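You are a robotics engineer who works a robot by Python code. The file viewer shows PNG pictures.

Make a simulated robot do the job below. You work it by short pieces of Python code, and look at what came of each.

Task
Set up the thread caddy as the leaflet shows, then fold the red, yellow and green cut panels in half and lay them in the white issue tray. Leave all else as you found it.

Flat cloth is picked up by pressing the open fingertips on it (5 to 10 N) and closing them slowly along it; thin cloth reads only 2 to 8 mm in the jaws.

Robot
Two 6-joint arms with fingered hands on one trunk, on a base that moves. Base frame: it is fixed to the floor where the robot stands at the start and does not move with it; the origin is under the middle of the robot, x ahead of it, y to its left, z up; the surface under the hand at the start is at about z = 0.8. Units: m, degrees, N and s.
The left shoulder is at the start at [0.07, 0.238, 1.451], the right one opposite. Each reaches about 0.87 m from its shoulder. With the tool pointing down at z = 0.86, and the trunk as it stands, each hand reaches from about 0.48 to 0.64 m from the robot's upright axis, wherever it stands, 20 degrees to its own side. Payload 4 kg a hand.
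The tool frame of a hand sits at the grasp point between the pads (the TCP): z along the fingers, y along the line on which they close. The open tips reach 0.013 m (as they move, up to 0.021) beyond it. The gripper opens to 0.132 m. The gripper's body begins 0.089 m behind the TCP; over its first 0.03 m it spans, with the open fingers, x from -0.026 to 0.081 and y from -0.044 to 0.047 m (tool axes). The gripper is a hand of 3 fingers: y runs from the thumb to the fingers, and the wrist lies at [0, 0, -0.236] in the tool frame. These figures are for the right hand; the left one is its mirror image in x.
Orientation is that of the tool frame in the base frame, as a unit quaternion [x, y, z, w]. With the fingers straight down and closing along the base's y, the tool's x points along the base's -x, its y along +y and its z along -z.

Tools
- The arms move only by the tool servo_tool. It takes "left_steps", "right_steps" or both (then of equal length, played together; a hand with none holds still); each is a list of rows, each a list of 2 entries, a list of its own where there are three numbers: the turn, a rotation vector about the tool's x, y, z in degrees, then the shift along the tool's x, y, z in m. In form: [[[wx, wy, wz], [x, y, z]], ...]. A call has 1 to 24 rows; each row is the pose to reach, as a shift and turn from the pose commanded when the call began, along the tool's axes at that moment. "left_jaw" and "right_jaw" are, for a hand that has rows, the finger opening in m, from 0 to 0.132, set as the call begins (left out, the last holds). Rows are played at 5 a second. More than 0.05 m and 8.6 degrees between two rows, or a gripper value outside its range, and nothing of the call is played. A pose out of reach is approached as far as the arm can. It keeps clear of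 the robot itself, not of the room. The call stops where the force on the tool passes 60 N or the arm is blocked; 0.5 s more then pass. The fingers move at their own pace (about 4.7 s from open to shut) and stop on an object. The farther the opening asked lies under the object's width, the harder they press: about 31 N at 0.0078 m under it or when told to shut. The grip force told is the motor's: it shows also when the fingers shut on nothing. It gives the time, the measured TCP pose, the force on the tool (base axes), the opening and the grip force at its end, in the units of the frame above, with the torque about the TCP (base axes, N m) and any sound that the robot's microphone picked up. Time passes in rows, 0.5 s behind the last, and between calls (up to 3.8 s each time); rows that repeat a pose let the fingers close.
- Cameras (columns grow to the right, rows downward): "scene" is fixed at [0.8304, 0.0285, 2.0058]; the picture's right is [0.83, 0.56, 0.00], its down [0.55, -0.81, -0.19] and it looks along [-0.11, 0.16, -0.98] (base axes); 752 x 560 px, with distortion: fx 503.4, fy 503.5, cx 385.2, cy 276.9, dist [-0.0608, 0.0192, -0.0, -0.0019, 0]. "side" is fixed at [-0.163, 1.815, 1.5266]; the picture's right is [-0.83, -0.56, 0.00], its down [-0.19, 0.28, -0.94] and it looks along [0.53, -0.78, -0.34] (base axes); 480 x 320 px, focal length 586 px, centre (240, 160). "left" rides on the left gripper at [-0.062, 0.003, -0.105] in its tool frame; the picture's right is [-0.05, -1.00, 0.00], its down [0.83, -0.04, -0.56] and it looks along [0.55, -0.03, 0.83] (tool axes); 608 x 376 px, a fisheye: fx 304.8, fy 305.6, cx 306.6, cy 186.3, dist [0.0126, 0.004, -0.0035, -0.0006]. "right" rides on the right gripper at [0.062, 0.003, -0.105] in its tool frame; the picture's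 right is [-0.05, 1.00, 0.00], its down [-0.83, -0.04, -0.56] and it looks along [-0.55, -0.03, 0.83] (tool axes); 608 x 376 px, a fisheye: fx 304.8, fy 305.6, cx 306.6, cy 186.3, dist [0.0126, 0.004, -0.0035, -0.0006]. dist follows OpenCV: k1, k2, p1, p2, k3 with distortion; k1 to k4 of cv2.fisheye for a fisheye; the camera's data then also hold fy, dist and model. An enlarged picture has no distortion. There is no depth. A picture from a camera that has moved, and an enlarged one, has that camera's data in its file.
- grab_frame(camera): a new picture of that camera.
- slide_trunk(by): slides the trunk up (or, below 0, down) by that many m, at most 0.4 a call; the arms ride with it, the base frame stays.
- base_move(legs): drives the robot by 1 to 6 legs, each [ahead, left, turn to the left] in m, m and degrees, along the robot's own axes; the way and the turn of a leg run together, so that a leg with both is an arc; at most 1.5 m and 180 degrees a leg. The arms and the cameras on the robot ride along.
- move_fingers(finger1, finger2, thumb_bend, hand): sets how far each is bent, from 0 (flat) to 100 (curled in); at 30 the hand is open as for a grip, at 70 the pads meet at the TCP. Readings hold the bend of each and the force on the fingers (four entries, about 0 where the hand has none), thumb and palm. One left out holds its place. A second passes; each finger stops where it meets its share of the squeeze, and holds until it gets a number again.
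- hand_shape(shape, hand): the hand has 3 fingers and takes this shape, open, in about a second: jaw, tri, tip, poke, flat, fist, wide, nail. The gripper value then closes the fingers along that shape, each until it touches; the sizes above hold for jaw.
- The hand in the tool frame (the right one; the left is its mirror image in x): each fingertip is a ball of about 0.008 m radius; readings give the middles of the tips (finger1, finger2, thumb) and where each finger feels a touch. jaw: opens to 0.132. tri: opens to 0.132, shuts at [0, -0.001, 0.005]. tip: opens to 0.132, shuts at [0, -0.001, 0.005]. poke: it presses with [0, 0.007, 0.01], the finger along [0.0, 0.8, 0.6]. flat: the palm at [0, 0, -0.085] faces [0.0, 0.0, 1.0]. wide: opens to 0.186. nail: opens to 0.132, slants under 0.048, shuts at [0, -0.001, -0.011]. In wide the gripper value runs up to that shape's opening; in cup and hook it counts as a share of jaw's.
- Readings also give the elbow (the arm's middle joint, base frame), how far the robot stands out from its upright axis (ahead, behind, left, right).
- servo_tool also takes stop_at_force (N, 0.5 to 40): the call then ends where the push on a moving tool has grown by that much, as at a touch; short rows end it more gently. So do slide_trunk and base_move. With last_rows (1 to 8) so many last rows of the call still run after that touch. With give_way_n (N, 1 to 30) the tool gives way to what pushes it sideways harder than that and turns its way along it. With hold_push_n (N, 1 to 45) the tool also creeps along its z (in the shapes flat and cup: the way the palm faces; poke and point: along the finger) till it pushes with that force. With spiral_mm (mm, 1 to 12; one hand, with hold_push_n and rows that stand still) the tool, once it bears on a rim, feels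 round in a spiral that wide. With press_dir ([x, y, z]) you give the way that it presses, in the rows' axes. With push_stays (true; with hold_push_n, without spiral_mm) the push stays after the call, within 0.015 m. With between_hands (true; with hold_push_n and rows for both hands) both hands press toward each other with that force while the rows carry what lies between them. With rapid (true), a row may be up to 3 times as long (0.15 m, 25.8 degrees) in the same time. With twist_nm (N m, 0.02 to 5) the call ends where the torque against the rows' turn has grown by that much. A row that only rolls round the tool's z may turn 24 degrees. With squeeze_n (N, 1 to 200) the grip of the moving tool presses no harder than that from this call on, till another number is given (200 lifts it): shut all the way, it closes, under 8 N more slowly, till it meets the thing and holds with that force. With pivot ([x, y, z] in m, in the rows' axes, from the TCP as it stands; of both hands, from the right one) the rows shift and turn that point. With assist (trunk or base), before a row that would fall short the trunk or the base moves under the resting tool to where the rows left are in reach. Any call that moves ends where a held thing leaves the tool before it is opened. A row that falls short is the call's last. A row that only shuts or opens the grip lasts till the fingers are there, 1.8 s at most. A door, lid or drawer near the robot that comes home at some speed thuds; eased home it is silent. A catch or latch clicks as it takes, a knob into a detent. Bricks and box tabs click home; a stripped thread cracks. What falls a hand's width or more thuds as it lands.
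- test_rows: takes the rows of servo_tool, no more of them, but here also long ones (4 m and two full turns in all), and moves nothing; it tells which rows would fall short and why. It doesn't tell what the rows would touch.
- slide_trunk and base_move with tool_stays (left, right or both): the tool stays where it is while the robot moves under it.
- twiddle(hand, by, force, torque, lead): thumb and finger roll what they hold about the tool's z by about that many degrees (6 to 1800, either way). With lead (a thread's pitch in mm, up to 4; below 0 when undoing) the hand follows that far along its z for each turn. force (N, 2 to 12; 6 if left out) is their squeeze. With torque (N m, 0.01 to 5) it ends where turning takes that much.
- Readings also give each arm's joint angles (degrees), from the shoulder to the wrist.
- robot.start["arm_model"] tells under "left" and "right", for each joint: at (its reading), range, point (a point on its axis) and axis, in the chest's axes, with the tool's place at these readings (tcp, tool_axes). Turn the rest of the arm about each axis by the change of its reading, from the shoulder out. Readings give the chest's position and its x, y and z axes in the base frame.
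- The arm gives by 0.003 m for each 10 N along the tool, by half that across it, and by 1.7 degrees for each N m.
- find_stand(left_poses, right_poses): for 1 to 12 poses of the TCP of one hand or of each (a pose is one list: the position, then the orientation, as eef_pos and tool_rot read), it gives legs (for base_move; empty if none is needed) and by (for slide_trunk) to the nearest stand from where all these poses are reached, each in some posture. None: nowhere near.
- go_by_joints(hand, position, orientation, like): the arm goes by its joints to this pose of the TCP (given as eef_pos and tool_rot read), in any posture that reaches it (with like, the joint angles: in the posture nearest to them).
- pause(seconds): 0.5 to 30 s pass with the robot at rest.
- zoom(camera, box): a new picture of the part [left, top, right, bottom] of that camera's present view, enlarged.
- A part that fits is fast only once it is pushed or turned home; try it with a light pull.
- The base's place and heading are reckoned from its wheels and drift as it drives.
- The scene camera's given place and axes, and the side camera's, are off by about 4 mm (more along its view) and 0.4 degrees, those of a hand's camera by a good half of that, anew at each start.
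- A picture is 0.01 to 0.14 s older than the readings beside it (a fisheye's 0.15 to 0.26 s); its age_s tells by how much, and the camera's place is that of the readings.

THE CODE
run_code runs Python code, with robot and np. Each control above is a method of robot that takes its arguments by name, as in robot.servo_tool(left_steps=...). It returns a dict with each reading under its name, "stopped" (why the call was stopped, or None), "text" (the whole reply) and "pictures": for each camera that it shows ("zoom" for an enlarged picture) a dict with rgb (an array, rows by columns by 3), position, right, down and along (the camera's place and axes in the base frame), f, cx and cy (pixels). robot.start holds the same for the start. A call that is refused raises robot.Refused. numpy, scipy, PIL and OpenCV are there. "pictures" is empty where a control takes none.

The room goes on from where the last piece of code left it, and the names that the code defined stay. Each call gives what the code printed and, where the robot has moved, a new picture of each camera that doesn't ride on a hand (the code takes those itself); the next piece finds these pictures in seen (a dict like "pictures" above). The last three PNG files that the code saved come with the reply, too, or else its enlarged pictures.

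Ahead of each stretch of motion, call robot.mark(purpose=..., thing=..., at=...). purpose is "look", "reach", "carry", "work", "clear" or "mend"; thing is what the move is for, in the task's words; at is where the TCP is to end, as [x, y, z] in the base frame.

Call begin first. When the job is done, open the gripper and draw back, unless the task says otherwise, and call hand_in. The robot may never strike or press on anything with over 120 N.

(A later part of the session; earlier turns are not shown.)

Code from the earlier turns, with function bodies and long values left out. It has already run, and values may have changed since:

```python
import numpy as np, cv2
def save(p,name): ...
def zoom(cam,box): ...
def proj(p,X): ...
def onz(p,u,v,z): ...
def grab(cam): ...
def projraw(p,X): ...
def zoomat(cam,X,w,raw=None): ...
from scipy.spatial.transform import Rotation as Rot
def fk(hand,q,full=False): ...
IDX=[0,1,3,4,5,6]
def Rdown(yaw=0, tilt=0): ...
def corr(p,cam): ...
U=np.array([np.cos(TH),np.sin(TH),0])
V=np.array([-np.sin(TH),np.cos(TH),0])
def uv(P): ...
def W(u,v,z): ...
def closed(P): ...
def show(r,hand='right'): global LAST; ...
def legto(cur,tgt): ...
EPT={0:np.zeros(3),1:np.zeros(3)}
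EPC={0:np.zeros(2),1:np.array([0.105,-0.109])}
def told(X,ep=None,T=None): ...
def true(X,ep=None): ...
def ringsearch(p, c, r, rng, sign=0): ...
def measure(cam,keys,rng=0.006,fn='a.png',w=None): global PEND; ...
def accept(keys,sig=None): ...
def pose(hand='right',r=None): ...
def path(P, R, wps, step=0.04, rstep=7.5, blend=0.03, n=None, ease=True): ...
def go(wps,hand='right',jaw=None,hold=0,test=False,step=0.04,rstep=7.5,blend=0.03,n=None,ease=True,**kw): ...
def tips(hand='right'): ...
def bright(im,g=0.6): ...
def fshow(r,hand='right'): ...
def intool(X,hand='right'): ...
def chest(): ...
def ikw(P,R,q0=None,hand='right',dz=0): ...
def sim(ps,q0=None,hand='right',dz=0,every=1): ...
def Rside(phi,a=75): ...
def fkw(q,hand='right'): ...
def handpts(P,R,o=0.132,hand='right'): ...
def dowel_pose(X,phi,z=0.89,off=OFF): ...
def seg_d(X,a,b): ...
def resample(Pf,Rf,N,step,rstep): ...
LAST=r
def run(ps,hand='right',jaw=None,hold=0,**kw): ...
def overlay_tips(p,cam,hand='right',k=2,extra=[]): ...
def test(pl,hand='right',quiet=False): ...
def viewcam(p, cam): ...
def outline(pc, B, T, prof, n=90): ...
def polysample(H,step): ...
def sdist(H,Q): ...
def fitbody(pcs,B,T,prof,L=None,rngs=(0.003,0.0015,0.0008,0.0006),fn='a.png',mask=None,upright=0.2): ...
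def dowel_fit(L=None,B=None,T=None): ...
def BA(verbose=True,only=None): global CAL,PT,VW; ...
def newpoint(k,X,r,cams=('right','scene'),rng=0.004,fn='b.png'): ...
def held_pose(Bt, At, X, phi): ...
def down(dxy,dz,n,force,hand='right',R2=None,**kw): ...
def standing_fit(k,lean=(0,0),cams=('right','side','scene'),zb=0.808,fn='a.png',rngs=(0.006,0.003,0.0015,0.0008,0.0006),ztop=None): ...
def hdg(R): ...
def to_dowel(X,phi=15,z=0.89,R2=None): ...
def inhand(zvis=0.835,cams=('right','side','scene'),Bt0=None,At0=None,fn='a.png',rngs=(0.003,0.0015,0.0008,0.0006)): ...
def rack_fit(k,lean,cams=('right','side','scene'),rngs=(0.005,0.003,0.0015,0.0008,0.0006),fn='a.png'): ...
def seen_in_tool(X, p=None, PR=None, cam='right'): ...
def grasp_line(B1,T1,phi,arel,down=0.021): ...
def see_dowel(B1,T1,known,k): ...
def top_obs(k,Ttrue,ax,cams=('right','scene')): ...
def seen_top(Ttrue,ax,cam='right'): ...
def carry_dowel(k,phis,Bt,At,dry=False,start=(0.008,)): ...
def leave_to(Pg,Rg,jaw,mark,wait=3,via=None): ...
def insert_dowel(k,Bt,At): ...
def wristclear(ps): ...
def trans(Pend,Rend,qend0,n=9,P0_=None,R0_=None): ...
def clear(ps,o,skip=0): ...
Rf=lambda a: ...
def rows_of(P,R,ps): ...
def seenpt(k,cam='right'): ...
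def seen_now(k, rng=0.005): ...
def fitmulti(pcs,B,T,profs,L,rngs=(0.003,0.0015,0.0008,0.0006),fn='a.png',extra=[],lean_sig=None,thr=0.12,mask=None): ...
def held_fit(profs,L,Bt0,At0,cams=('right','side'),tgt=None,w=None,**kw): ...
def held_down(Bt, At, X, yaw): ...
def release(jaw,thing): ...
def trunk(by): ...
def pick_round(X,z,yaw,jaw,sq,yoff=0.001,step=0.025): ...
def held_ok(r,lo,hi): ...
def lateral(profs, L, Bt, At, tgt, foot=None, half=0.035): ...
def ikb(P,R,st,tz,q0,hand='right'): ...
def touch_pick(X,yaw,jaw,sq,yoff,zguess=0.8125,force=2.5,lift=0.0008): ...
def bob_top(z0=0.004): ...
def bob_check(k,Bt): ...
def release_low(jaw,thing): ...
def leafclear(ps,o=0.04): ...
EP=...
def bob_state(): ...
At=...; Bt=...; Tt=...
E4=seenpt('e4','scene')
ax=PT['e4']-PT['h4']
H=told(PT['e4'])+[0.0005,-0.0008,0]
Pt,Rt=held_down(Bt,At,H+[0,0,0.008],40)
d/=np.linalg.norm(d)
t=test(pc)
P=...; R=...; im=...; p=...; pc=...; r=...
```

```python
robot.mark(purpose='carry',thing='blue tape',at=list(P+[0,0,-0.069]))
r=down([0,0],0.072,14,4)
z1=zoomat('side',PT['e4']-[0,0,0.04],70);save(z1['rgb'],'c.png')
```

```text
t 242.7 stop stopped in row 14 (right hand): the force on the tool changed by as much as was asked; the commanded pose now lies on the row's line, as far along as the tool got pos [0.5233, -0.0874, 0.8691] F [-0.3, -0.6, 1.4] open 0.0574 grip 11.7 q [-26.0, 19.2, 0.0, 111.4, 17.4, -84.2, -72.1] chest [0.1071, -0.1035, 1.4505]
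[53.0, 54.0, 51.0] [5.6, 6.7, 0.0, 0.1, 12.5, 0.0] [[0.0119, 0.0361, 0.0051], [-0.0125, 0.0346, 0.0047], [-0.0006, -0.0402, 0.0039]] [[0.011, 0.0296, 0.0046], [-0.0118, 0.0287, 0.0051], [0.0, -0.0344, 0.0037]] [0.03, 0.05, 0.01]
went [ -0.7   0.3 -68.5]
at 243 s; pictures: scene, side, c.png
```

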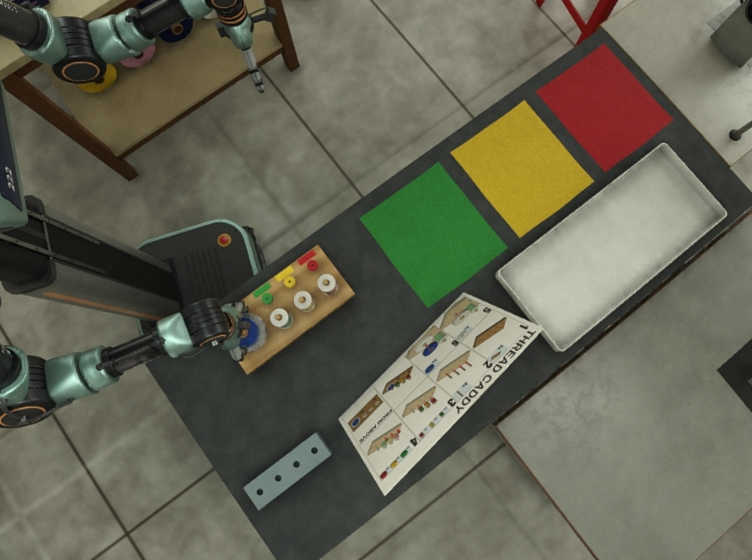

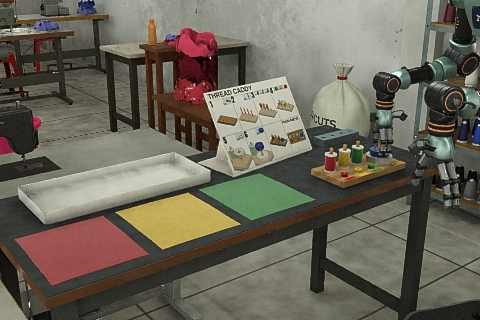

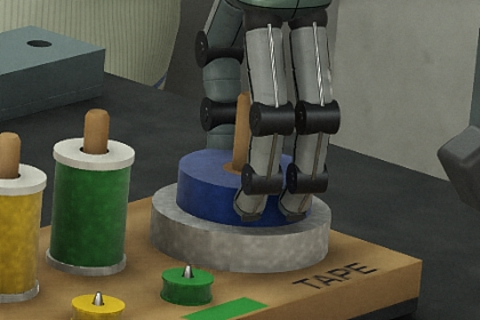

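```python
def tabortho(p,u0,u1,v0,v1,z,res=0.001,grid=0.05):
    us=np.arange(u1,u0,-res);vs=np.arange(v1,v0,-res);gu,gv=np.meshgrid(us,vs,indexing='ij')
    O=np.array(W(0,0,z));eu=np.array(W(1,0,z))-O;ev=np.array(W(0,1,z))-O
    X=O+gu[...,None]*eu+gv[...,None]*ev
    m=projraw(p,X).astype(np.float32);im=cv2.remap(p['rgb'],m[...,0],m[...,1],cv2.INTER_CUBIC).copy()
    if grid:
        for a in np.arange(np.ceil(u0/grid)*grid,u1,grid):
            r_=int(round((u1-a)/res));cv2.putText(im,'%.2f'%a,(2,r_+4),0,0.35,(0,255,255))
            for b in np.arange(np.ceil(v0/grid)*grid,v1,grid): cv2.circle(im,(int(round((v1-b)/res)),r_),1,(0,255,255),-1)
        for b in np.arange(np.ceil(v0/grid)*grid,v1,grid): cv2.putText(im,'%.2f'%b,(int(round((v1-b)/res))-14,10),0,0.35,(0,255,255))
    return im
ps_=corr(grab('scene'),'scene')
save(tabortho(ps_,-0.08,0.72,0.45,1.6,0.8),'a.png')
z1=zoomat('side',W(0.47,1.08,0.82),240);save(cv2.resize(z1['rgb'],None,fx=2,fy=2),'b.png')
z1=zoomat('side',W(0.15,1.3,0.80),200);save(cv2.resize(z1['rgb'],None,fx=2,fy=2),'c.png')
```

```text
at 243 s; pictures: a.png, b.png, c.png
```

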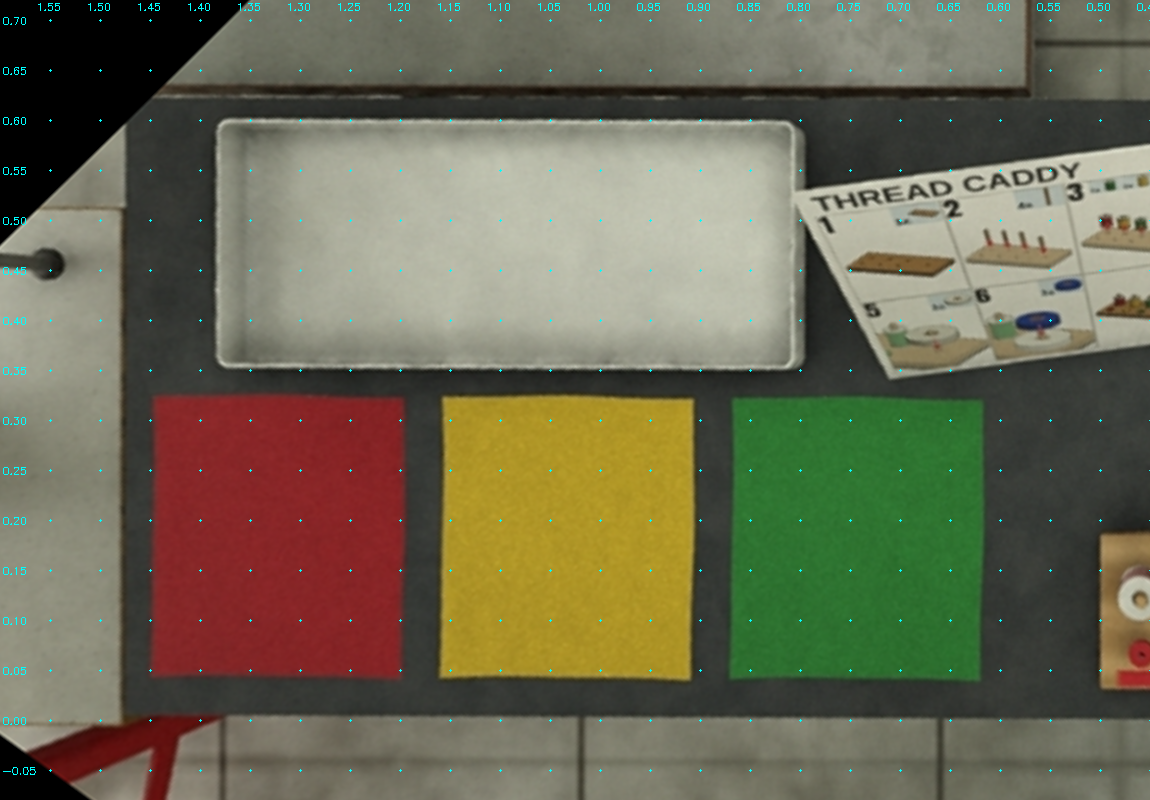

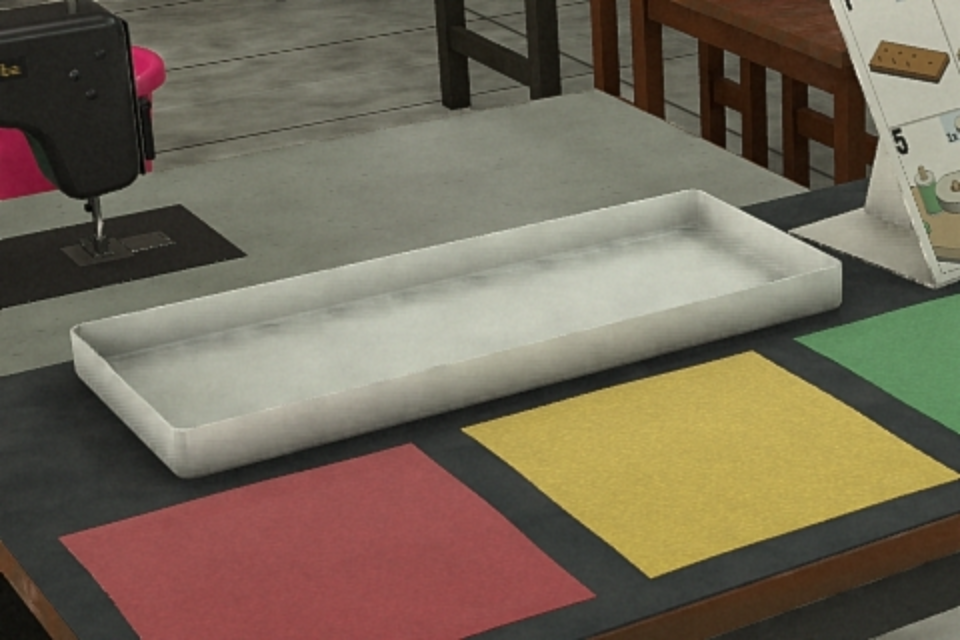

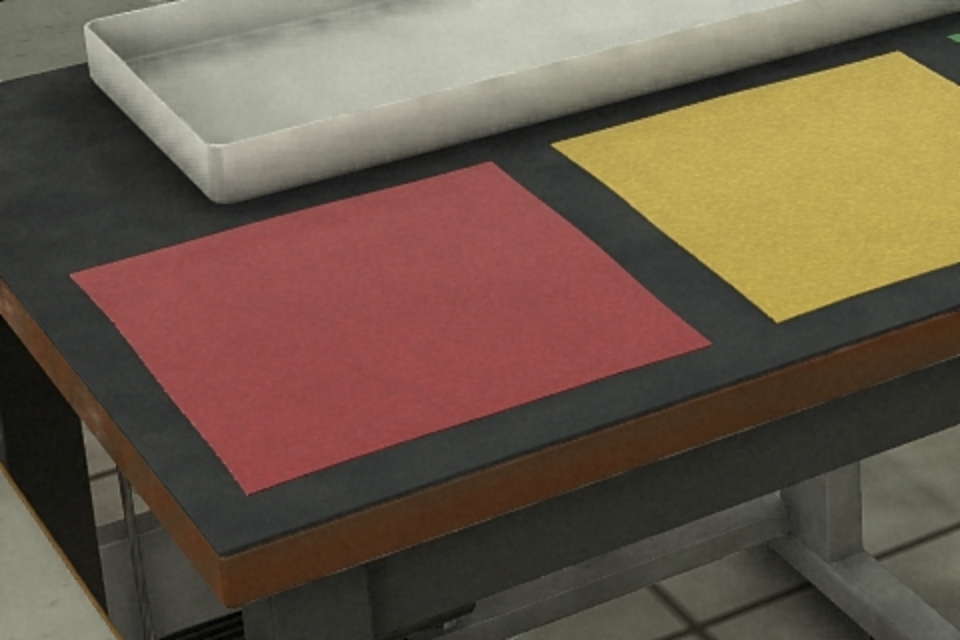

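```python
pd=corr(z1,'side')
zt=zoomat('side',W(0.47,1.08,0.82),240);pd=corr(zt,'side')
for nm,(u,v) in dict(NL=(180,429),FL=(74,327),FR=(693,189),NR=(841,261),NLb=(183,477),NRb=(841,305)).items():
    for z in ((0.835,0.84,0.845) if len(nm)==2 else (0.8,)):
        print(nm,z,np.round(uv(onz(pd,u/2,v/2,z)),3),end=' | ')
    print()
for z in (0.84,):
    save(tabortho(ps_,0.3,0.65,0.75,1.42,z,res=0.0007),'a.png')
print(LAST['robot x, y, heading'],LAST['stands out'],LAST['trunk travel left (down, up)'])
am=robot.start['arm_model']
for j in am['right']: print(j, am['right'][j] if isinstance(am['right'],dict) else '')
```

```text
NL 0.835 [0.372 1.347] | NL 0.84 [0.361 1.35 ] | NL 0.845 [0.35  1.354] | 
FL 0.835 [0.605 1.346] | FL 0.84 [0.593 1.35 ] | FL 0.845 [0.58  1.353] | 
FR 0.835 [0.605 0.792] | FR 0.84 [0.592 0.799] | FR 0.845 [0.579 0.807] | 
NR 0.835 [0.372 0.789] | NR 0.84 [0.361 0.796] | NR 0.845 [0.35  0.804] | 
NLb 0.8 [0.369 1.35 ] | 
NRb 0.8 [0.363 0.795] | 
[0.1088, -0.1049, 50.9] [0.57, 0.25, 0.35, 0.41] [-0.896, 0.044]
at [21.35, 3.51, 0.0, 92.83, 3.57, -114.14, -89.8]
range [[-66.0, 170.0], [-23.0, 147.0], [0.0, 0.0], [2.0, 144.0], [-164.0, 164.0], [-115.0, 115.0], [-172.0, 172.0]]
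point [[0.0664, -0.1679, 0.0006], [0.0664, -0.2377, 0.0006], [0.1016, -0.2436, -0.0887], [0.2115, -0.2573, -0.2861], [0.3158, -0.2589, -0.2718], [0.5112, -0.2582, -0.1834], [0.5114, -0.2582, -0.2384]]
axis [[0.0, -1.0, -0.0001], [-0.9305, 0.0, -0.3664], [0.0, 0.0, 0.0], [-0.0224, -0.9981, 0.0569], [0.9113, 0.003, 0.4118], [0.0033, -1.0, 0.0001], [0.0031, -0.0001, -1.0]]
slides [False, False, False, False, False, False, False]
tcp [0.512, -0.2582, -0.4198]
tool_axes [[-1.0, 0.0002, -0.0031], [0.0002, 1.0, -0.0001], [0.0031, -0.0001, -1.0]]
at 243 s; pictures: a.png
```

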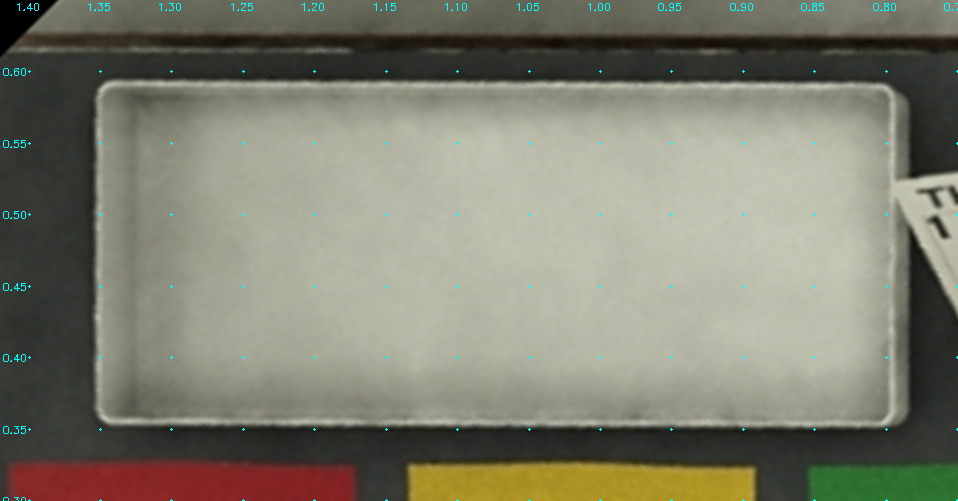

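```python
def rob2w(p,R=None):
    x,y,h=LAST['robot x, y, heading'];Rb=Rot.from_euler('z',h,degrees=True).as_matrix()
    return np.array([x,y,0])+Rb@np.array(p),(None if R is None else Rb@R)
def Rcl(hand,yaw,fwd=0,inw=0,h=0):
    # fingers down, tilted forward by fwd and toward the midline by inw; h = robot heading
    s=1 if hand=='right' else -1
    return Rot.from_euler('z',h,degrees=True).as_matrix()@Rot.from_euler('y',-fwd,degrees=True).as_matrix()@Rot.from_euler('x',s*inw,degrees=True).as_matrix()@Rdown(yaw)
print(Rcl('right',90,0,20)); print(pose('left'),LAST['left_joint angles'])
def tp(hand,p,R):
    Pw,Rw=rob2w(p,R);P,R0=pose(hand)
    mid,_=rob2w([0.45,-0.28 if hand=='right' else 0.28,0.93])
    t=robot.test_rows(**{hand+'_steps':rows_of(P,R0,[(mid,Rw if False else R0),(Pw,Rw)])})['text'].split('\n')[0]
    q,e,m=ikw(Pw,Rw,None,hand);return t,q,e,m
for x,z in ((0.35,0.82),(0.45,0.82),(0.55,0.85),(0.55,0.92),(0.62,0.98)):
    for inw in (0,8,14,20):
        t,q,e,m=tp('right',[x,-0.095,z],Rcl('right',90,0,inw))
        print(x,z,inw,np.round(q[IDX]),round(e,4),t[:150])
```

```text
[[-0.     -1.      0.    ]
 [-0.9397  0.      0.342 ]
 [-0.342   0.     -0.9397]]
(array([0.1976, 0.437 , 0.968 ]), array([[-0.6282, -0.778 , -0.0018],
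       [-0.778 ,  0.6282, -0.0009],
       [ 0.0018,  0.0009, -1.    ]])) [12.2, 5.5, 0.0, 94.1, 5.5, -106.3, 90.4]
0.35 0.82 0 [  -9.  -22.   86.  -22.  -77. -178.] 0.0 right hand would fall short: row 2 (row 2: the arm would meet the robot's body; short by 0.104 m and 44.0 degrees; no clear posture reaches the last p
0.35 0.82 8 [  -9.  -17.   88.   -9.  -79. -181.] 0.0 right hand would fall short: row 2 (row 2: the arm would meet the robot's body; short by 0.074 m and 31.0 degrees; no clear posture reaches the last p
0.35 0.82 14 [  -9.  -13.   88.    1.  -79. -182.] 0.0 right hand would fall short: row 2 (row 2: the arm would meet the robot's body; short by 0.04 m and 16.0 degrees; no clear posture reaches the last po
0.35 0.82 20 [  -9.   -9.   88.   11.  -79. -183.] 0.0 right hand would fall short: row 2 (row 2: joint 6 at its end (1 is at the shoulder); short by 0.021 m and 10.0 degrees; no clear posture reaches the 
0.45 0.82 0 [  11.  -17.   65.  -17.  -77. -173.] 0.0 right hand would fall short: row 2 (row 2: the arm would meet the robot's body; short by 0.08 m and 38.0 degrees; no clear posture reaches the last po
0.45 0.82 8 [  10.  -13.   68.   -5.  -77. -177.] 0.0 right hand would fall short: row 2 (row 2: the arm would meet the robot's body; short by 0.046 m and 22.0 degrees; no clear posture reaches the last p
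0.45 0.82 14 [  10.  -10.   68.    4.  -77. -179.] 0.0 right hand would fall short: row 2 (row 2: joint 6 at its end (1 is at the shoulder); short by 0.011 m and 7.0 degrees; no clear posture reaches the l
0.45 0.82 20 [  10.   -7.   67.   13.  -77. -182.] 0.0 right hand would fall short: row 2 (row 2: joint 6 at its end (1 is at the shoulder); short by 0.018 m and 9.0 degrees; no clear posture reaches the l
0.55 0.85 0 [  34.  -14.   38.  -12.  -73. -169.] 0.0 every row is in reach
0.55 0.85 8 [  32.  -11.   42.   -1.  -73. -174.] 0.0 every row is in reach
0.55 0.85 14 [  31.   -8.   42.    7.  -73. -178.] 0.0 right hand would fall short: row 2 (row 2: joint 6 at its end (1 is at the shoulder); short by 0.01 m and 5.0 degrees; the last pose is in reach with 
0.55 0.85 20 [  31.   -6.   41.   16.  -72. -182.] 0.0 right hand would fall short: row 2 (row 2: joint 6 at its end (1 is at the shoulder); short by 0.017 m and 8.0 degrees; another posture of the arm rea
0.55 0.92 0 [  28.  -16.   59.  -14.  -88. -172.] 0.0 right hand would fall short: row 2 (row 2: the arm would meet the robot's body; short by 0.075 m and 36.0 degrees; no clear posture reaches the last p
0.55 0.92 8 [  27.  -12.   62.   -3.  -89. -174.] 0.0 right hand would fall short: row 2 (row 2: joint 6 at its end (1 is at the shoulder); short by 0.003 m and 2.0 degrees; no clear posture reaches the l
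0.55 0.92 14 [  27.   -9.   62.    5.  -88. -176.] 0.0 right hand would fall short: row 2 (row 2: joint 6 at its end (1 is at the shoulder); short by 0.005 m and 3.0 degrees; the last pose is in reach with
0.55 0.92 20 [  26.   -7.   62.   14.  -88. -177.] 0.0 right hand would fall short: row 2 (row 2: joint 6 at its end (1 is at the shoulder); short by 0.008 m and 5.0 degrees; the last pose is in reach with
0.62 0.98 0 [  46.  -14.   41.  -10.  -88. -169.] 0.0 every row is in reach
0.62 0.98 8 [  44.  -11.   45.    0.  -88. -172.] 0.0 every row is in reach
0.62 0.98 14 [  43.   -8.   46.    8.  -88. -174.] 0.0 every row is in reach
0.62 0.98 20 [  43.   -6.   46.   16.  -87. -176.] 0.0 right hand would fall short: row 2 (row 2: joint 6 at its end (1 is at the shoulder); short by 0.007 m and 3.0 degrees; another posture of the arm rea
at 243 s; pictures: scene, side
```

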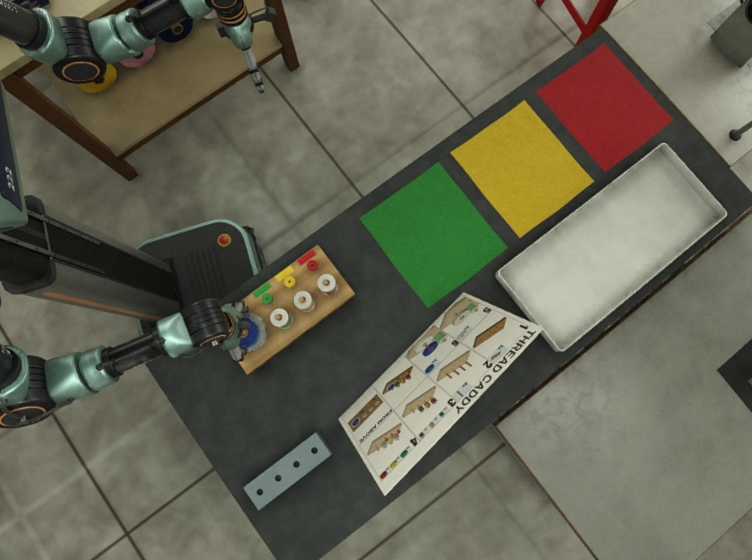

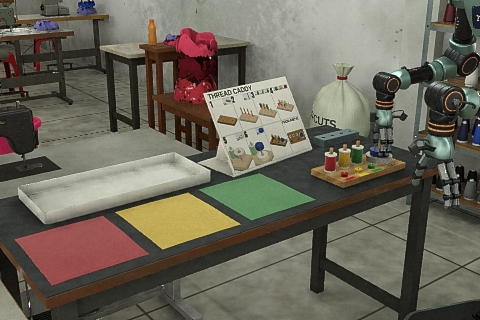

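```python
def tp2(lst,half=0.1,yaw=-90):
    # lst: [(x,z,fwd,inw)] robot frame, chest as it stands
    a={}
    for hand,s in(('right',-1),('left',1)):
        P,R0=pose(hand);pl=[rob2w([0.5,s*0.26,0.95],Rcl(hand,yaw/2 if True else 0,10,0)),rob2w([0.62,s*0.2,0.98],Rcl(hand,yaw,5,0))]
        pl+=[rob2w([x,s*half,z],Rcl(hand,yaw,f,i)) for x,z,f,i in lst]
        a[hand+'_steps']=rows_of(P,R0,pl)
    return robot.test_rows(**a)['text'].split('\n')[0]
import time;t0=time.time()
print(tp2([(0.62,0.98,0,0)]));print(time.time()-t0)
def code(t):
    if 'every row' in t: return '  ok '
    if 'body' in t: return ' body'
    if 'other' in t.split(';')[0]: return ' othr'
    if 'joint' in t.split(';')[0]: return ' j'+t.split('joint ')[1][0]+'  '
    return '  -- '
xs=[0.48,0.52,0.56,0.60,0.64]
print('      '+' '.join('%5.2f'%x for x in xs))
for z in (1.12,1.06,1.0,0.94,0.88):
    print(z,' '.join(code(tp2([(x,z,0,0)],0.105)) for x in xs))
print(time.time()-t0)
save(tabortho(ps_,-1.2,0.2,-0.3,2.0,0.0,res=0.002,grid=0.2),'a.png')
z1=zoomat('scene',W(0.32,0.75,0.8),125);save(z1['rgb'],'b.png')
```

```text
every row is in reach
0.08423542976379395
       0.48  0.52  0.56  0.60  0.64
1.12  body  body  body   ok    ok 
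1.06  body  body  body   ok    ok 
1.0  body  body  body   ok    ok 
0.94  body  body  body   ok    -- 
0.88  body  body   ok    --    -- 
5.758993864059448
at 243 s; pictures: scene, side, a.png, b.png
```

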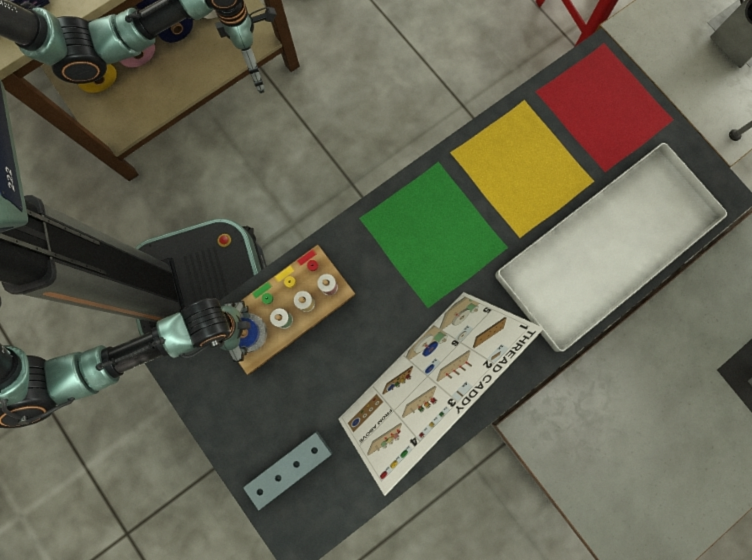

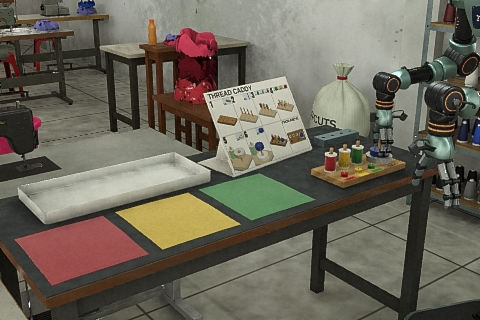

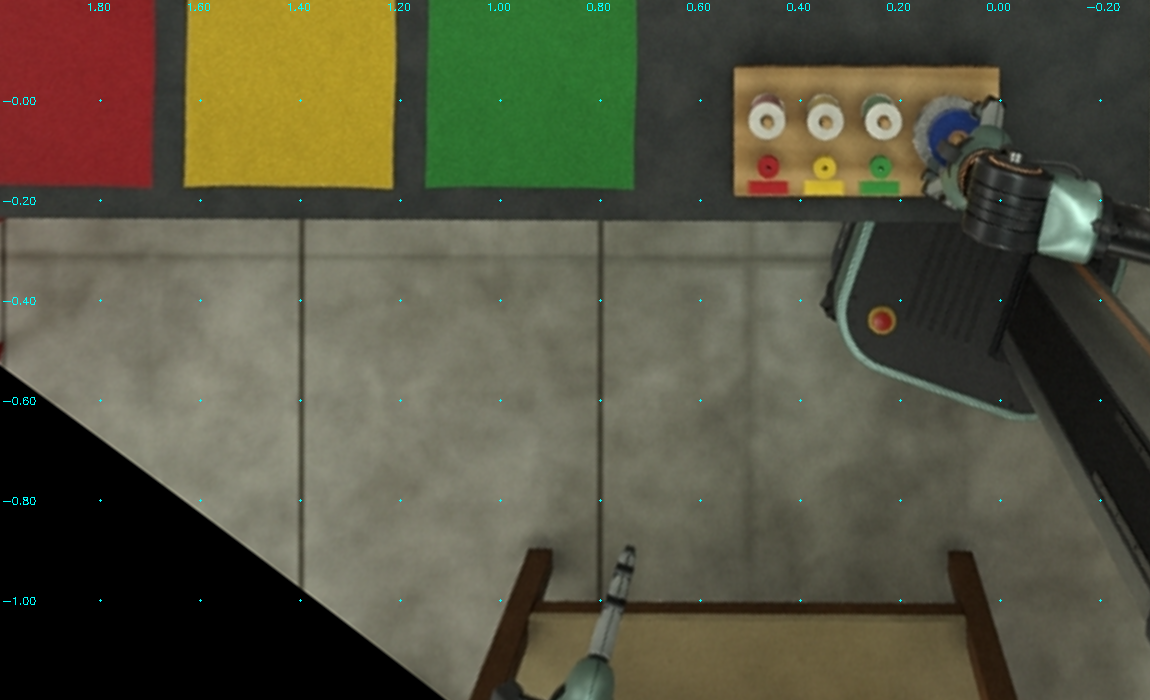

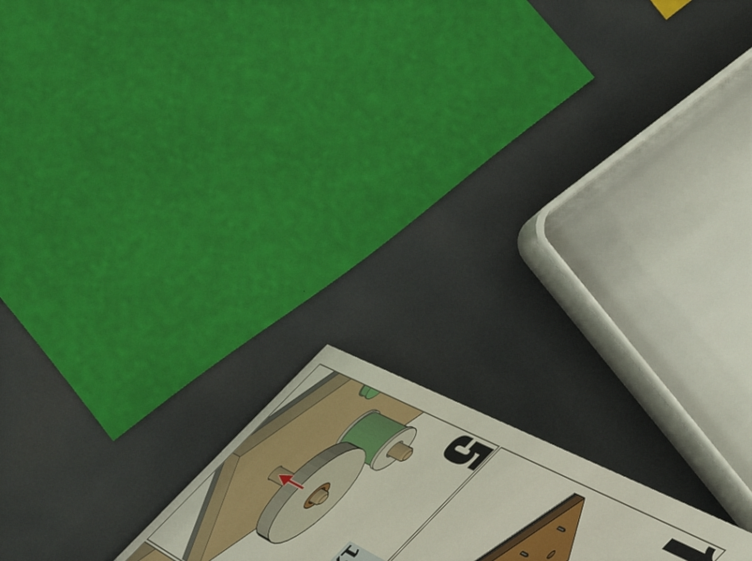

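```python
def qof(x,z,f,i,half=0.105,hand='right',yaw=-90,dz=0):
    s=-1 if hand=='right' else 1
    Pw,Rw=rob2w([x,s*half,z],Rcl(hand,yaw,f,i));return ikw(Pw,Rw,[40,-10,0,50,-10,-90,0],hand,dz)
for z,i in ((1.15,0),(1.1,0),(1.0,0),(0.94,0),(0.88,0),(1.1,6),(1.0,6),(0.9,6),(1.0,12),(0.9,12),(0.82,12),(1.0,18),(0.9,18)):
    lo,hi=0.3,None
    for x in np.arange(0.62,0.3,-0.02):
        if 'every row' in tp2([(x,z,0,i)],0.105): hi=x;break
    if hi is None: print(z,i,'none');continue
    for _ in range(6):
        m=(lo+hi)/2;t=tp2([(m,z,0,i)],0.105)
        if 'every row' in t: hi=m
        else: lo=m;tt=t
    print(z,i,'xmin %.3f'%hi,np.round(qof(hi,z,0,i)[0][IDX],1),code(tt))
import matplotlib
```

```text
1.15 0 none
1.1 0 xmin 0.600 [  43.   -16.    68.1  -12.6 -111.8    6.5]  body
1.0 0 xmin 0.595 [ 38.1 -14.6  58.4 -11.5 -97.3   7.8]  body
0.94 0 xmin 0.580 [ 34.9 -13.9  52.9 -11.4 -88.7   8.5]  body
0.88 0 xmin 0.562 [ 33.5 -13.1  44.2 -11.1 -78.6   9.7]  body
1.1 6 xmin 0.580 [  38.4  -14.2   76.6   -5.7 -114.8    6.6]  j5  
1.0 6 xmin 0.575 [  32.7  -12.8   67.6   -4.9 -100.3    6.2]  body
0.9 6 xmin 0.548 [ 27.4 -11.7  58.   -4.4 -85.4   5.9]  body
1.0 12 xmin 0.545 [  26.1  -11.    77.9    2.1 -103.5    5.5]  body
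0.9 12 xmin 0.525 [ 21.6  -9.7  66.7   3.  -87.8   3.6]  body
0.82 12 xmin 0.491 [ 18.2  -8.8  56.7   3.7 -74.6   2. ]  body
1.0 18 xmin 0.515 [  20.1   -8.7   86.3   10.2 -105.4    5.9]  body
0.9 18 xmin 0.445 [  5.7  -8.8  87.    9.3 -92.5   1.5]  body
Traceback (most recent call last):
  File "code118", line 14, in <module>
    import matplotlib
ModuleNotFoundError: No module named 'matplotlib'
at 243 s; pictures: scene, side
```

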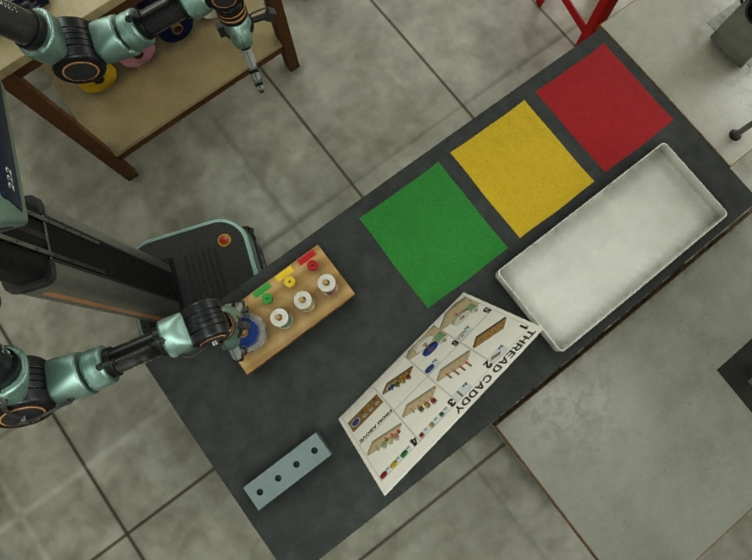

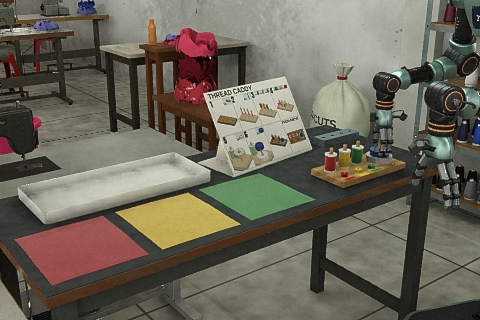

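```python
def edgeprof(pc,a0,a1,b,axis,z=0.802,n=120,half=0.012):
    # edge running along axis ('u' or 'v') near coordinate b of the other one
    As=np.linspace(a0,a1,n);bs=np.linspace(b-half,b+half,121);out=[]
    ga,gb=np.meshgrid(As,bs,indexing='ij')
    gu,gv=(ga,gb) if axis=='u' else (gb,ga)
    X=W(0,0,z)+gu[...,None]*U+gv[...,None]*V
    m=projraw(pc,X).astype(np.float32);im=cv2.remap(pc['rgb'].astype(np.float32),m[...,0],m[...,1],cv2.INTER_LINEAR,borderValue=np.nan)
    s=im.max(-1)-im.min(-1)
    for row in s:
        if np.isnan(row).any(): out.append(np.nan);continue
        lo,hi=row[:15].mean(),row[-15:].mean();t=np.clip((row-lo)/(hi-lo),0,1);k=np.argmax(t>0.5)
        w=t[max(k-8,0):k+8];out.append(bs[min(k+7,120)]-(w.sum()-0.5)*(bs[1]-bs[0]))
    return As,np.array(out)
PAN={'red':(1.197,1.448),'yellow':(0.908,1.159),'green':(0.618,0.869)};PC={}
can=np.full((640,1000,3),255,np.uint8)
for j,(k,(v0,v1)) in enumerate(PAN.items()):
    pc=corr(zoomat('scene',W(0.183,(v0+v1)/2,0.8),230),'scene')
    e=[edgeprof(pc,v0+.01,v1-.01,0.043,'v'),edgeprof(pc,v0+.01,v1-.01,0.323,'v'),edgeprof(pc,.053,.313,v0,'u'),edgeprof(pc,.053,.313,v1,'u')]
    m=[np.nanmean(x[1]) for x in e];PC[k]=((m[0]+m[1])/2,(m[2]+m[3])/2)
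    print(k,np.round(m,4),'size',round(m[1]-m[0],4),round(m[3]-m[2],4),'centre',np.round(PC[k],4),'slopes',[round(float(np.degrees(np.polyfit(x[0][~np.isnan(x[1])],x[1][~np.isnan(x[1])],1)[0])),2) for x in e])
    for i,(A_,B_) in enumerate(e):
        for a,b in zip(A_,B_):
            if not np.isnan(b): cv2.circle(can,(int(10+j*330+(a-A_[0])*1200),int(80+i*160-(b-m[i])*25000)),1,(0,0,0),-1)
save(can,'a.png')
```

```text
red [0.0463 0.3252 1.1963 1.4452] size 0.279 0.2489 centre [0.1858 1.3207] slopes [0.63, 0.59, -0.77, -0.76]
yellow [0.0451 0.3244 0.9074 1.1566] size 0.2793 0.2493 centre [0.1847 1.032 ] slopes [0.63, 0.59, -0.79, -0.78]
green [0.044  0.3232 0.6183 0.8676] size 0.2792 0.2493 centre [0.1836 0.7429] slopes [0.66, 0.61, -0.83, -0.81]
at 243 s; pictures: a.png
```

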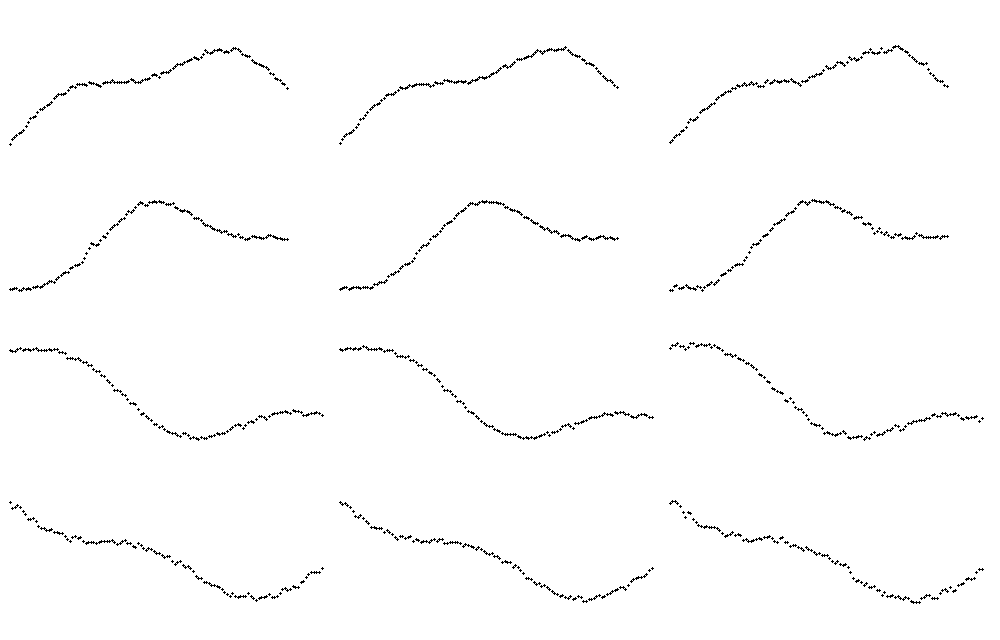

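```python
HALF=0.100
def margin(q,hand='right'):
    s=1 if hand=='right' else -1
    return s*q[1]+8.7+0.32*max(q[0]-20,0)
DZ=0.25
seq=[(0.65,0.86,6,0),(0.635,0.815,0,0),(0.64,0.86,6,0),(0.685,0.93,19,0),(0.75,0.985,33,0),(0.815,0.985,40,0),(0.815,0.925,40,0),(0.76,0.90,33,0),(0.70,0.85,23,0),(0.685,0.826,19,0),(0.665,0.88,13,0)]
for x,z,f,i in seq:
    q,e,m=qof(x,z+DZ,f,i,HALF);print((x,z,f,i),np.round(q[IDX]),'e %.4f'%e,'lim %.0f'%m,'body %.1f'%margin(q),code(tp2([(x,z+DZ,f,i)],HALF)))
print(tp2([(x,z+DZ,f,i) for x,z,f,i in seq],HALF))
print(tp2([(0.635,1.065,0,0)],0.097),tp2([(0.635,1.065,0,0)],0.094))
print(qof(0.635,1.065,0,0,HALF,'left')[0])
```

```text
(0.65, 0.86, 6, 0) [  49.  -15.   59.  -11. -103.    8.] e 0.0000 lim 8 body 2.9   ok 
(0.635, 0.815, 0, 0) [  50.  -14.   50.   -9. -100.    9.] e 0.0000 lim 9 body 4.2   ok 
(0.64, 0.86, 6, 0) [  47.  -16.   63.  -12. -104.    8.] e 0.0000 lim 7 body 1.6   ok 
(0.685, 0.93, 19, 0) [  50.  -17.   68.  -15. -100.    6.] e 0.0000 lim 6 body 1.5   ok 
(0.75, 0.985, 33, 0) [ 55. -16.  64. -15. -87.   7.] e 0.0000 lim 7 body 4.0   ok 
(0.815, 0.985, 40, 0) [ 64. -14.  44. -13. -69.  11.] e 0.0000 lim 9 body 9.3   ok 
(0.815, 0.925, 40, 0) [ 61. -13.  40. -14. -62.  12.] e 0.0000 lim 10 body 8.5   ok 
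(0.76, 0.9, 33, 0) [ 51. -15.  56. -15. -75.   9.] e 0.0000 lim 8 body 3.7   ok 
(0.7, 0.85, 23, 0) [ 44. -16.  63. -15. -85.   7.] e 0.0000 lim 7 body 0.4   ok 
(0.685, 0.826, 19, 0) [ 43. -16.  61. -14. -86.   8.] e 0.0000 lim 7 body 0.5   ok 
(0.665, 0.88, 13, 0) [  47.  -16.   65.  -14. -100.    7.] e 0.0000 lim 7 body 1.3   ok 
every row is in reach
every row is in reach every row is in reach
[ 50.5978 -14.8566   0.      48.1171  -9.4714 -99.5931   9.8227]
at 243 s; pictures: scene, side
```

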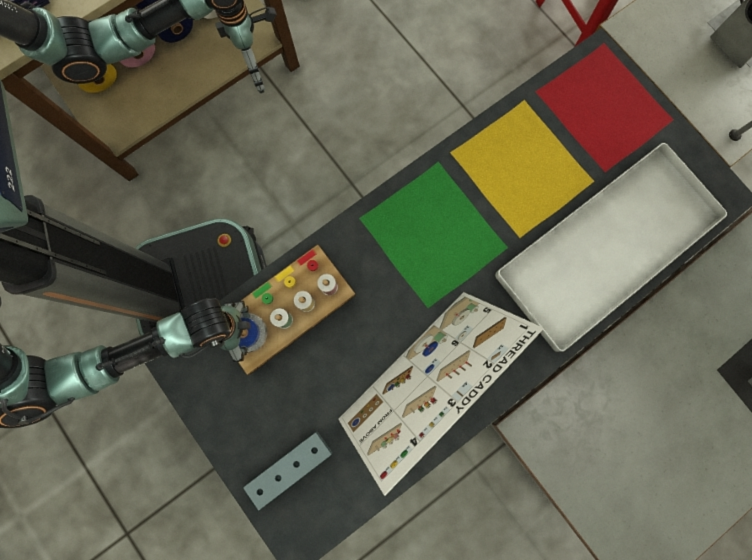

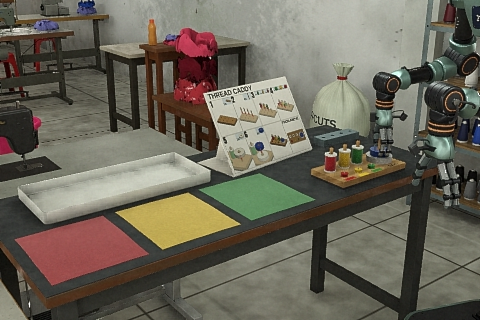

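```python
def margin(q,hand=None): return q[1]+8.7+0.32*max(q[0]-20,0)
def test2(pl,pr):
    return robot.test_rows(left_steps=rows_of(*pose('left'),pl),right_steps=rows_of(*pose('right'),pr))['text'].split('\n')[0]
def run2(pl,pr,jaw=None,hold=0,**kw):
    a=dict(left_steps=rows_of(*pose('left'),pl),right_steps=rows_of(*pose('right'),pr))
    for h in a: a[h]+=[a[h][-1]]*hold
    if jaw is not None:
        j=jaw if isinstance(jaw,tuple) else (jaw,jaw)
        if j[0] is not None: a['left_jaw']=j[0]
        if j[1] is not None: a['right_jaw']=j[1]
    r=robot.servo_tool(**a,**kw);show(r,'left');show(r,'right');return r
def maxstep(hand,ps):
    L=[pose(hand)]+list(ps)
    return round(max(np.linalg.norm(b[0]-a[0]) for a,b in zip(L,L[1:])),4),round(max(np.degrees(Rot.from_matrix(a[1].T@b[1]).magnitude()) for a,b in zip(L,L[1:])),2)
def readypaths():
    P,R=pose('right');Pl,Rl=pose('left')
    pr=path(P,R,[(P+[0,0,0.078],R),rob2w([0.47,-0.25,1.03],Rcl('right',-48,12,0)),rob2w([0.63,-0.16,1.09],Rcl('right',-80,9,0)),rob2w([0.655,-HALF,1.11],Rcl('right',-90,6,0))],0.04,7,blend=0.03,n=19)
    pl=path(Pl,Rl,[rob2w([0.62,0.19,1.07],Rcl('left',-65,9,0)),rob2w([0.655,HALF,1.11],Rcl('left',-90,6,0))],0.04,7,n=19)
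    return pl,pr
pl,pr=readypaths();t=test2(pl,pr);print(t,maxstep('left',pl),maxstep('right',pr));sim(pr,every=3);sim(pl,hand='left',every=3);print(clear(pr,0.08)[:8])
if 'every row' in t and maxstep('right',pr)[0]<0.05 and maxstep('right',pr)[1]<8.6 and maxstep('left',pl)[1]<8.6:
    r=release(0.078,'blue tape');fshow(r)
    pl,pr=readypaths();t=test2(pl,pr);print(t)
    if 'every row' in t and max(r['right_finger forces'])<1:
        robot.mark(purpose='reach',thing='red panel',at=list(told(W(PC['red'][0],PC['red'][1]-HALF,0.815))))
        r=run2(pl,pr,jaw=(0.055,None))
        z1=zoomat('scene',W(0.11,0.35,0.85),170);save(z1['rgb'],'a.png')
        z1=zoomat('side',W(0.11,0.35,0.86),110);save(cv2.resize(z1['rgb'],None,fx=2,fy=2),'b.png')
```

```text
every row is in reach (np.float64(0.0211), np.float64(5.09)) (np.float64(0.0312), np.float64(5.46))
0 [ 0.523 -0.087  0.885] [-26.  21. 114.  19. -87. -71.] m 28 
3 [ 0.535 -0.058  0.96 ] [-22.  25. 124.  23. -98. -60.] m 17 
6 [0.567 0.022 0.995] [  -8.   14.  120.   15. -105.  -50.] m 10 
9 [0.598 0.102 1.029] [   6.    4.  113.    4. -107.  -40.] m 8 
12 [0.614 0.189 1.059] [  22.   -5.   97.   -6. -108.  -27.] m 7 
15 [0.626 0.277 1.088] [  38.  -10.   76.   -9. -105.   -8.] m 10 
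18 [0.599 0.34  1.11 ] [  51.  -15.   56.  -11. -102.    9.] m 8 
0 [0.204 0.439 0.972] [  14.    5.   93.    4. -106.   88.] m 9 
3 [0.24  0.453 0.996] [  19.    1.   90.   -0. -107.   72.] m 8 
6 [0.276 0.467 1.019] [  24.   -2.   86.   -4. -106.   57.] m 9 
9 [0.312 0.48  1.043] [  30.   -5.   82.   -6. -105.   42.] m 10 
12 [0.348 0.491 1.066] [  35.   -7.   77.   -7. -103.   29.] m 12 
15 [0.401 0.481 1.091] [  43.  -12.   66.  -10. -103.   17.] m 11 
18 [0.444 0.466 1.11 ] [  51.  -16.   55.  -11. -101.    9.] m 7 
[(0.051, 0.869), (0.051, 0.901), (0.049, 0.929), (0.043, 0.943), (0.047, 0.953), (0.061, 0.963), (0.061, 0.973), (0.068, 0.983)]
t 243.9 stop None pos [0.5233, -0.0875, 0.8688] F [-0.2, 0.1, 0.2] open 0.0768 grip 0.1 q [-26.0, 19.2, 0.0, 111.3, 17.4, -84.2, -72.2] chest [0.1069, -0.1034, 1.4505]
   > left_mean force: [0.11, 0.04, 0.12]
   > right_mean force: [-0.1, 0.07, 0.6]
[46.0, 47.0, 48.0] [0.0, 0.0, 0.1, 0.0, 0.1, 0.0] [[0.0126, 0.0471, 0.0054], [-0.0125, 0.0468, 0.0046], [-0.0006, -0.0477, 0.004]] None [-0.01, -0.03, 0.0]
every row is in reach
t 248.3 stop None pos [0.4445, 0.4672, 1.1099] F [0.0, 0.1, 0.3] open 0.0543 grip 0.0 q [49.8, -16.2, 0.0, 57.9, -12.1, -102.4, 8.7] chest [0.1087, -0.1008, 1.4505]
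t 248.3 stop None pos [0.6004, 0.3403, 1.1112] F [0.0, 0.0, 0.0] open 0.0768 grip 0.1 q [49.4, -15.2, 0.0, 59.3, -11.6, -103.2, 8.1] chest [0.1087, -0.1008, 1.4505]
at 248 s; pictures: scene, side, a.png, b.png
```

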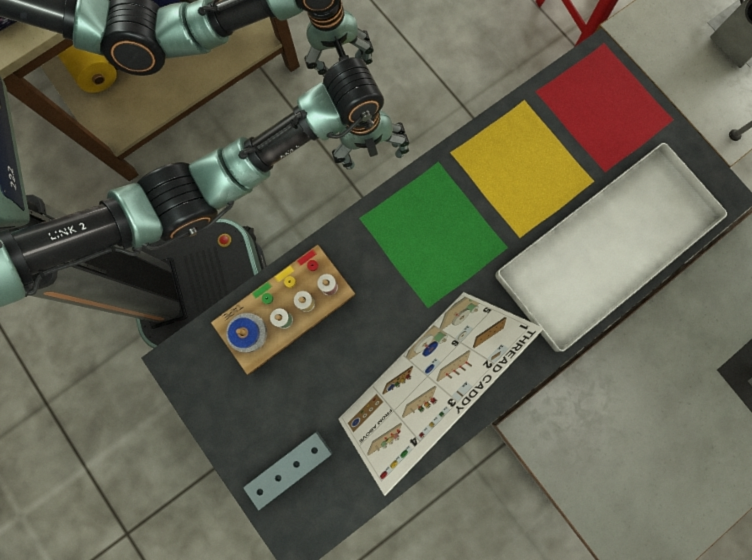

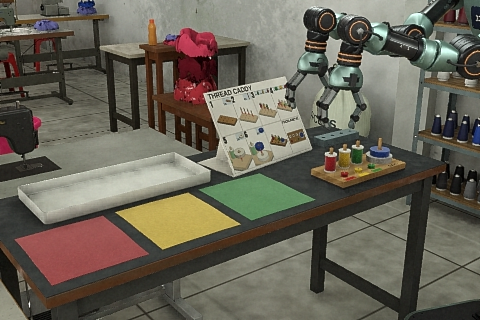

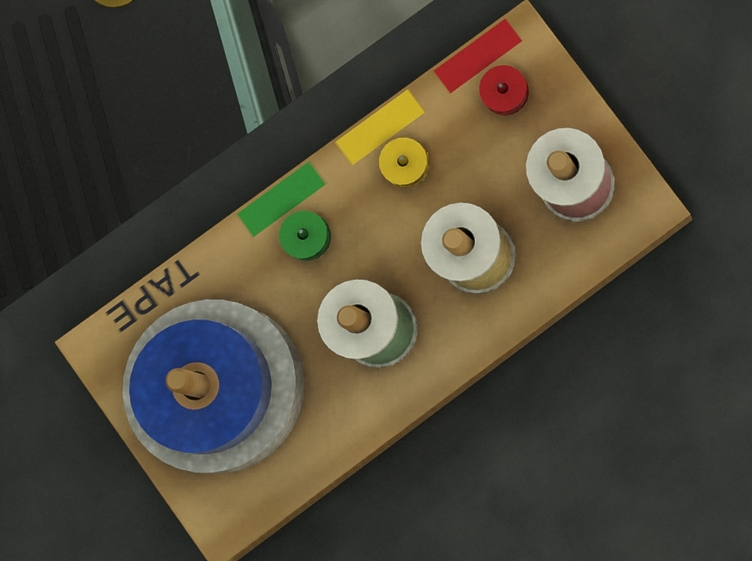

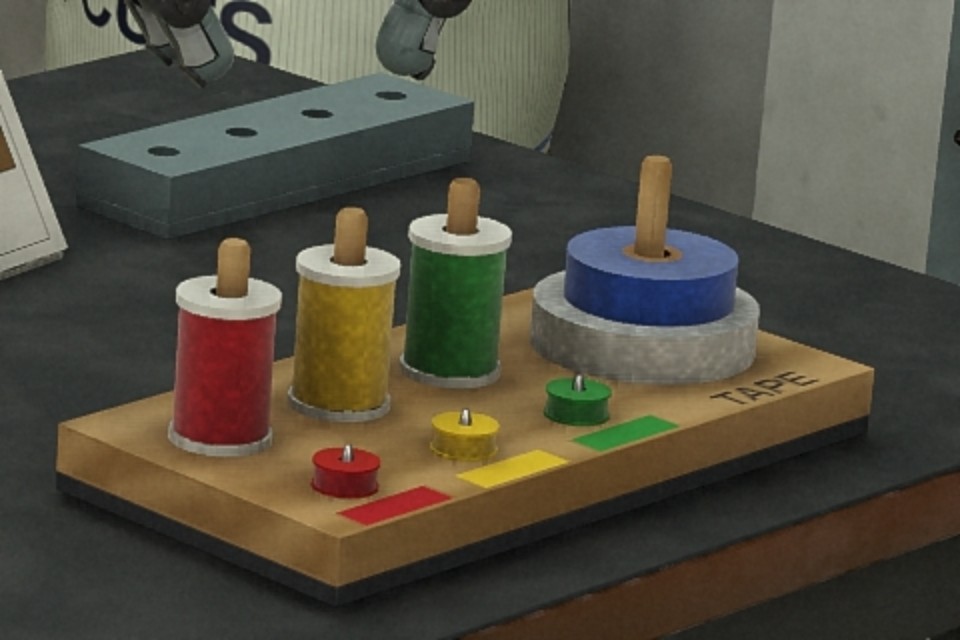

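```python
z1=zoom('side',[195,70,325,180]);save(cv2.resize(z1['rgb'],None,fx=2.2,fy=2.2),'a.png')
HT=np.degrees(np.arctan2(U[1],U[0]));print(HT,EPT[EP])
def standtold(u,v,h): 
    X=told(W(u,v,0));return np.array([X[0],X[1],HT+h+np.degrees(EPT[EP][2])])
def drive(stands):
    cur=np.array(LAST['robot x, y, heading'],float);legs=[]
    for s in stands:
        t=standtold(*s);legs.append(legto(cur,t));cur=t
    print(np.round(legs,3),'to',cur)
    r=robot.base_move(legs=legs);show(r);print(r['robot x, y, heading']);return r
XP=0.635
robot.mark(purpose='reach',thing='red panel',at=list(told(W(PC['red'][0],PC['red'][1]-HALF,0.815))))
r=drive([(-0.33,0.70,35),(PC['red'][0]-XP,PC['red'][1],-0.2)])
n=EP+1;EPT[n]=EPT[EP].copy();EPC[n]=EPC[EP].copy();EP=n
save(grab('right')['rgb'],'b.png');save(grab('left')['rgb'],'c.png')
```

```text
-18.8 [-0.0002 -0.001  -0.0091]
[[  0.457   0.423 -35.22 ]
 [  0.073   0.638 -35.2  ]] to [  0.3493   1.1149 -19.5195]
t 255.1 stop None pos [0.9228, 0.8117, 1.1107] F [0.1, 0.1, 0.0] open 0.0768 grip 0.1 q [49.2, -15.1, 0.0, 59.5, -11.4, -103.2, 8.0] chest [0.3396, 1.1217, 1.4505]
[0.3347, 1.1271, -18.8]
at 255 s; pictures: scene, side, a.png, b.png, c.png
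```

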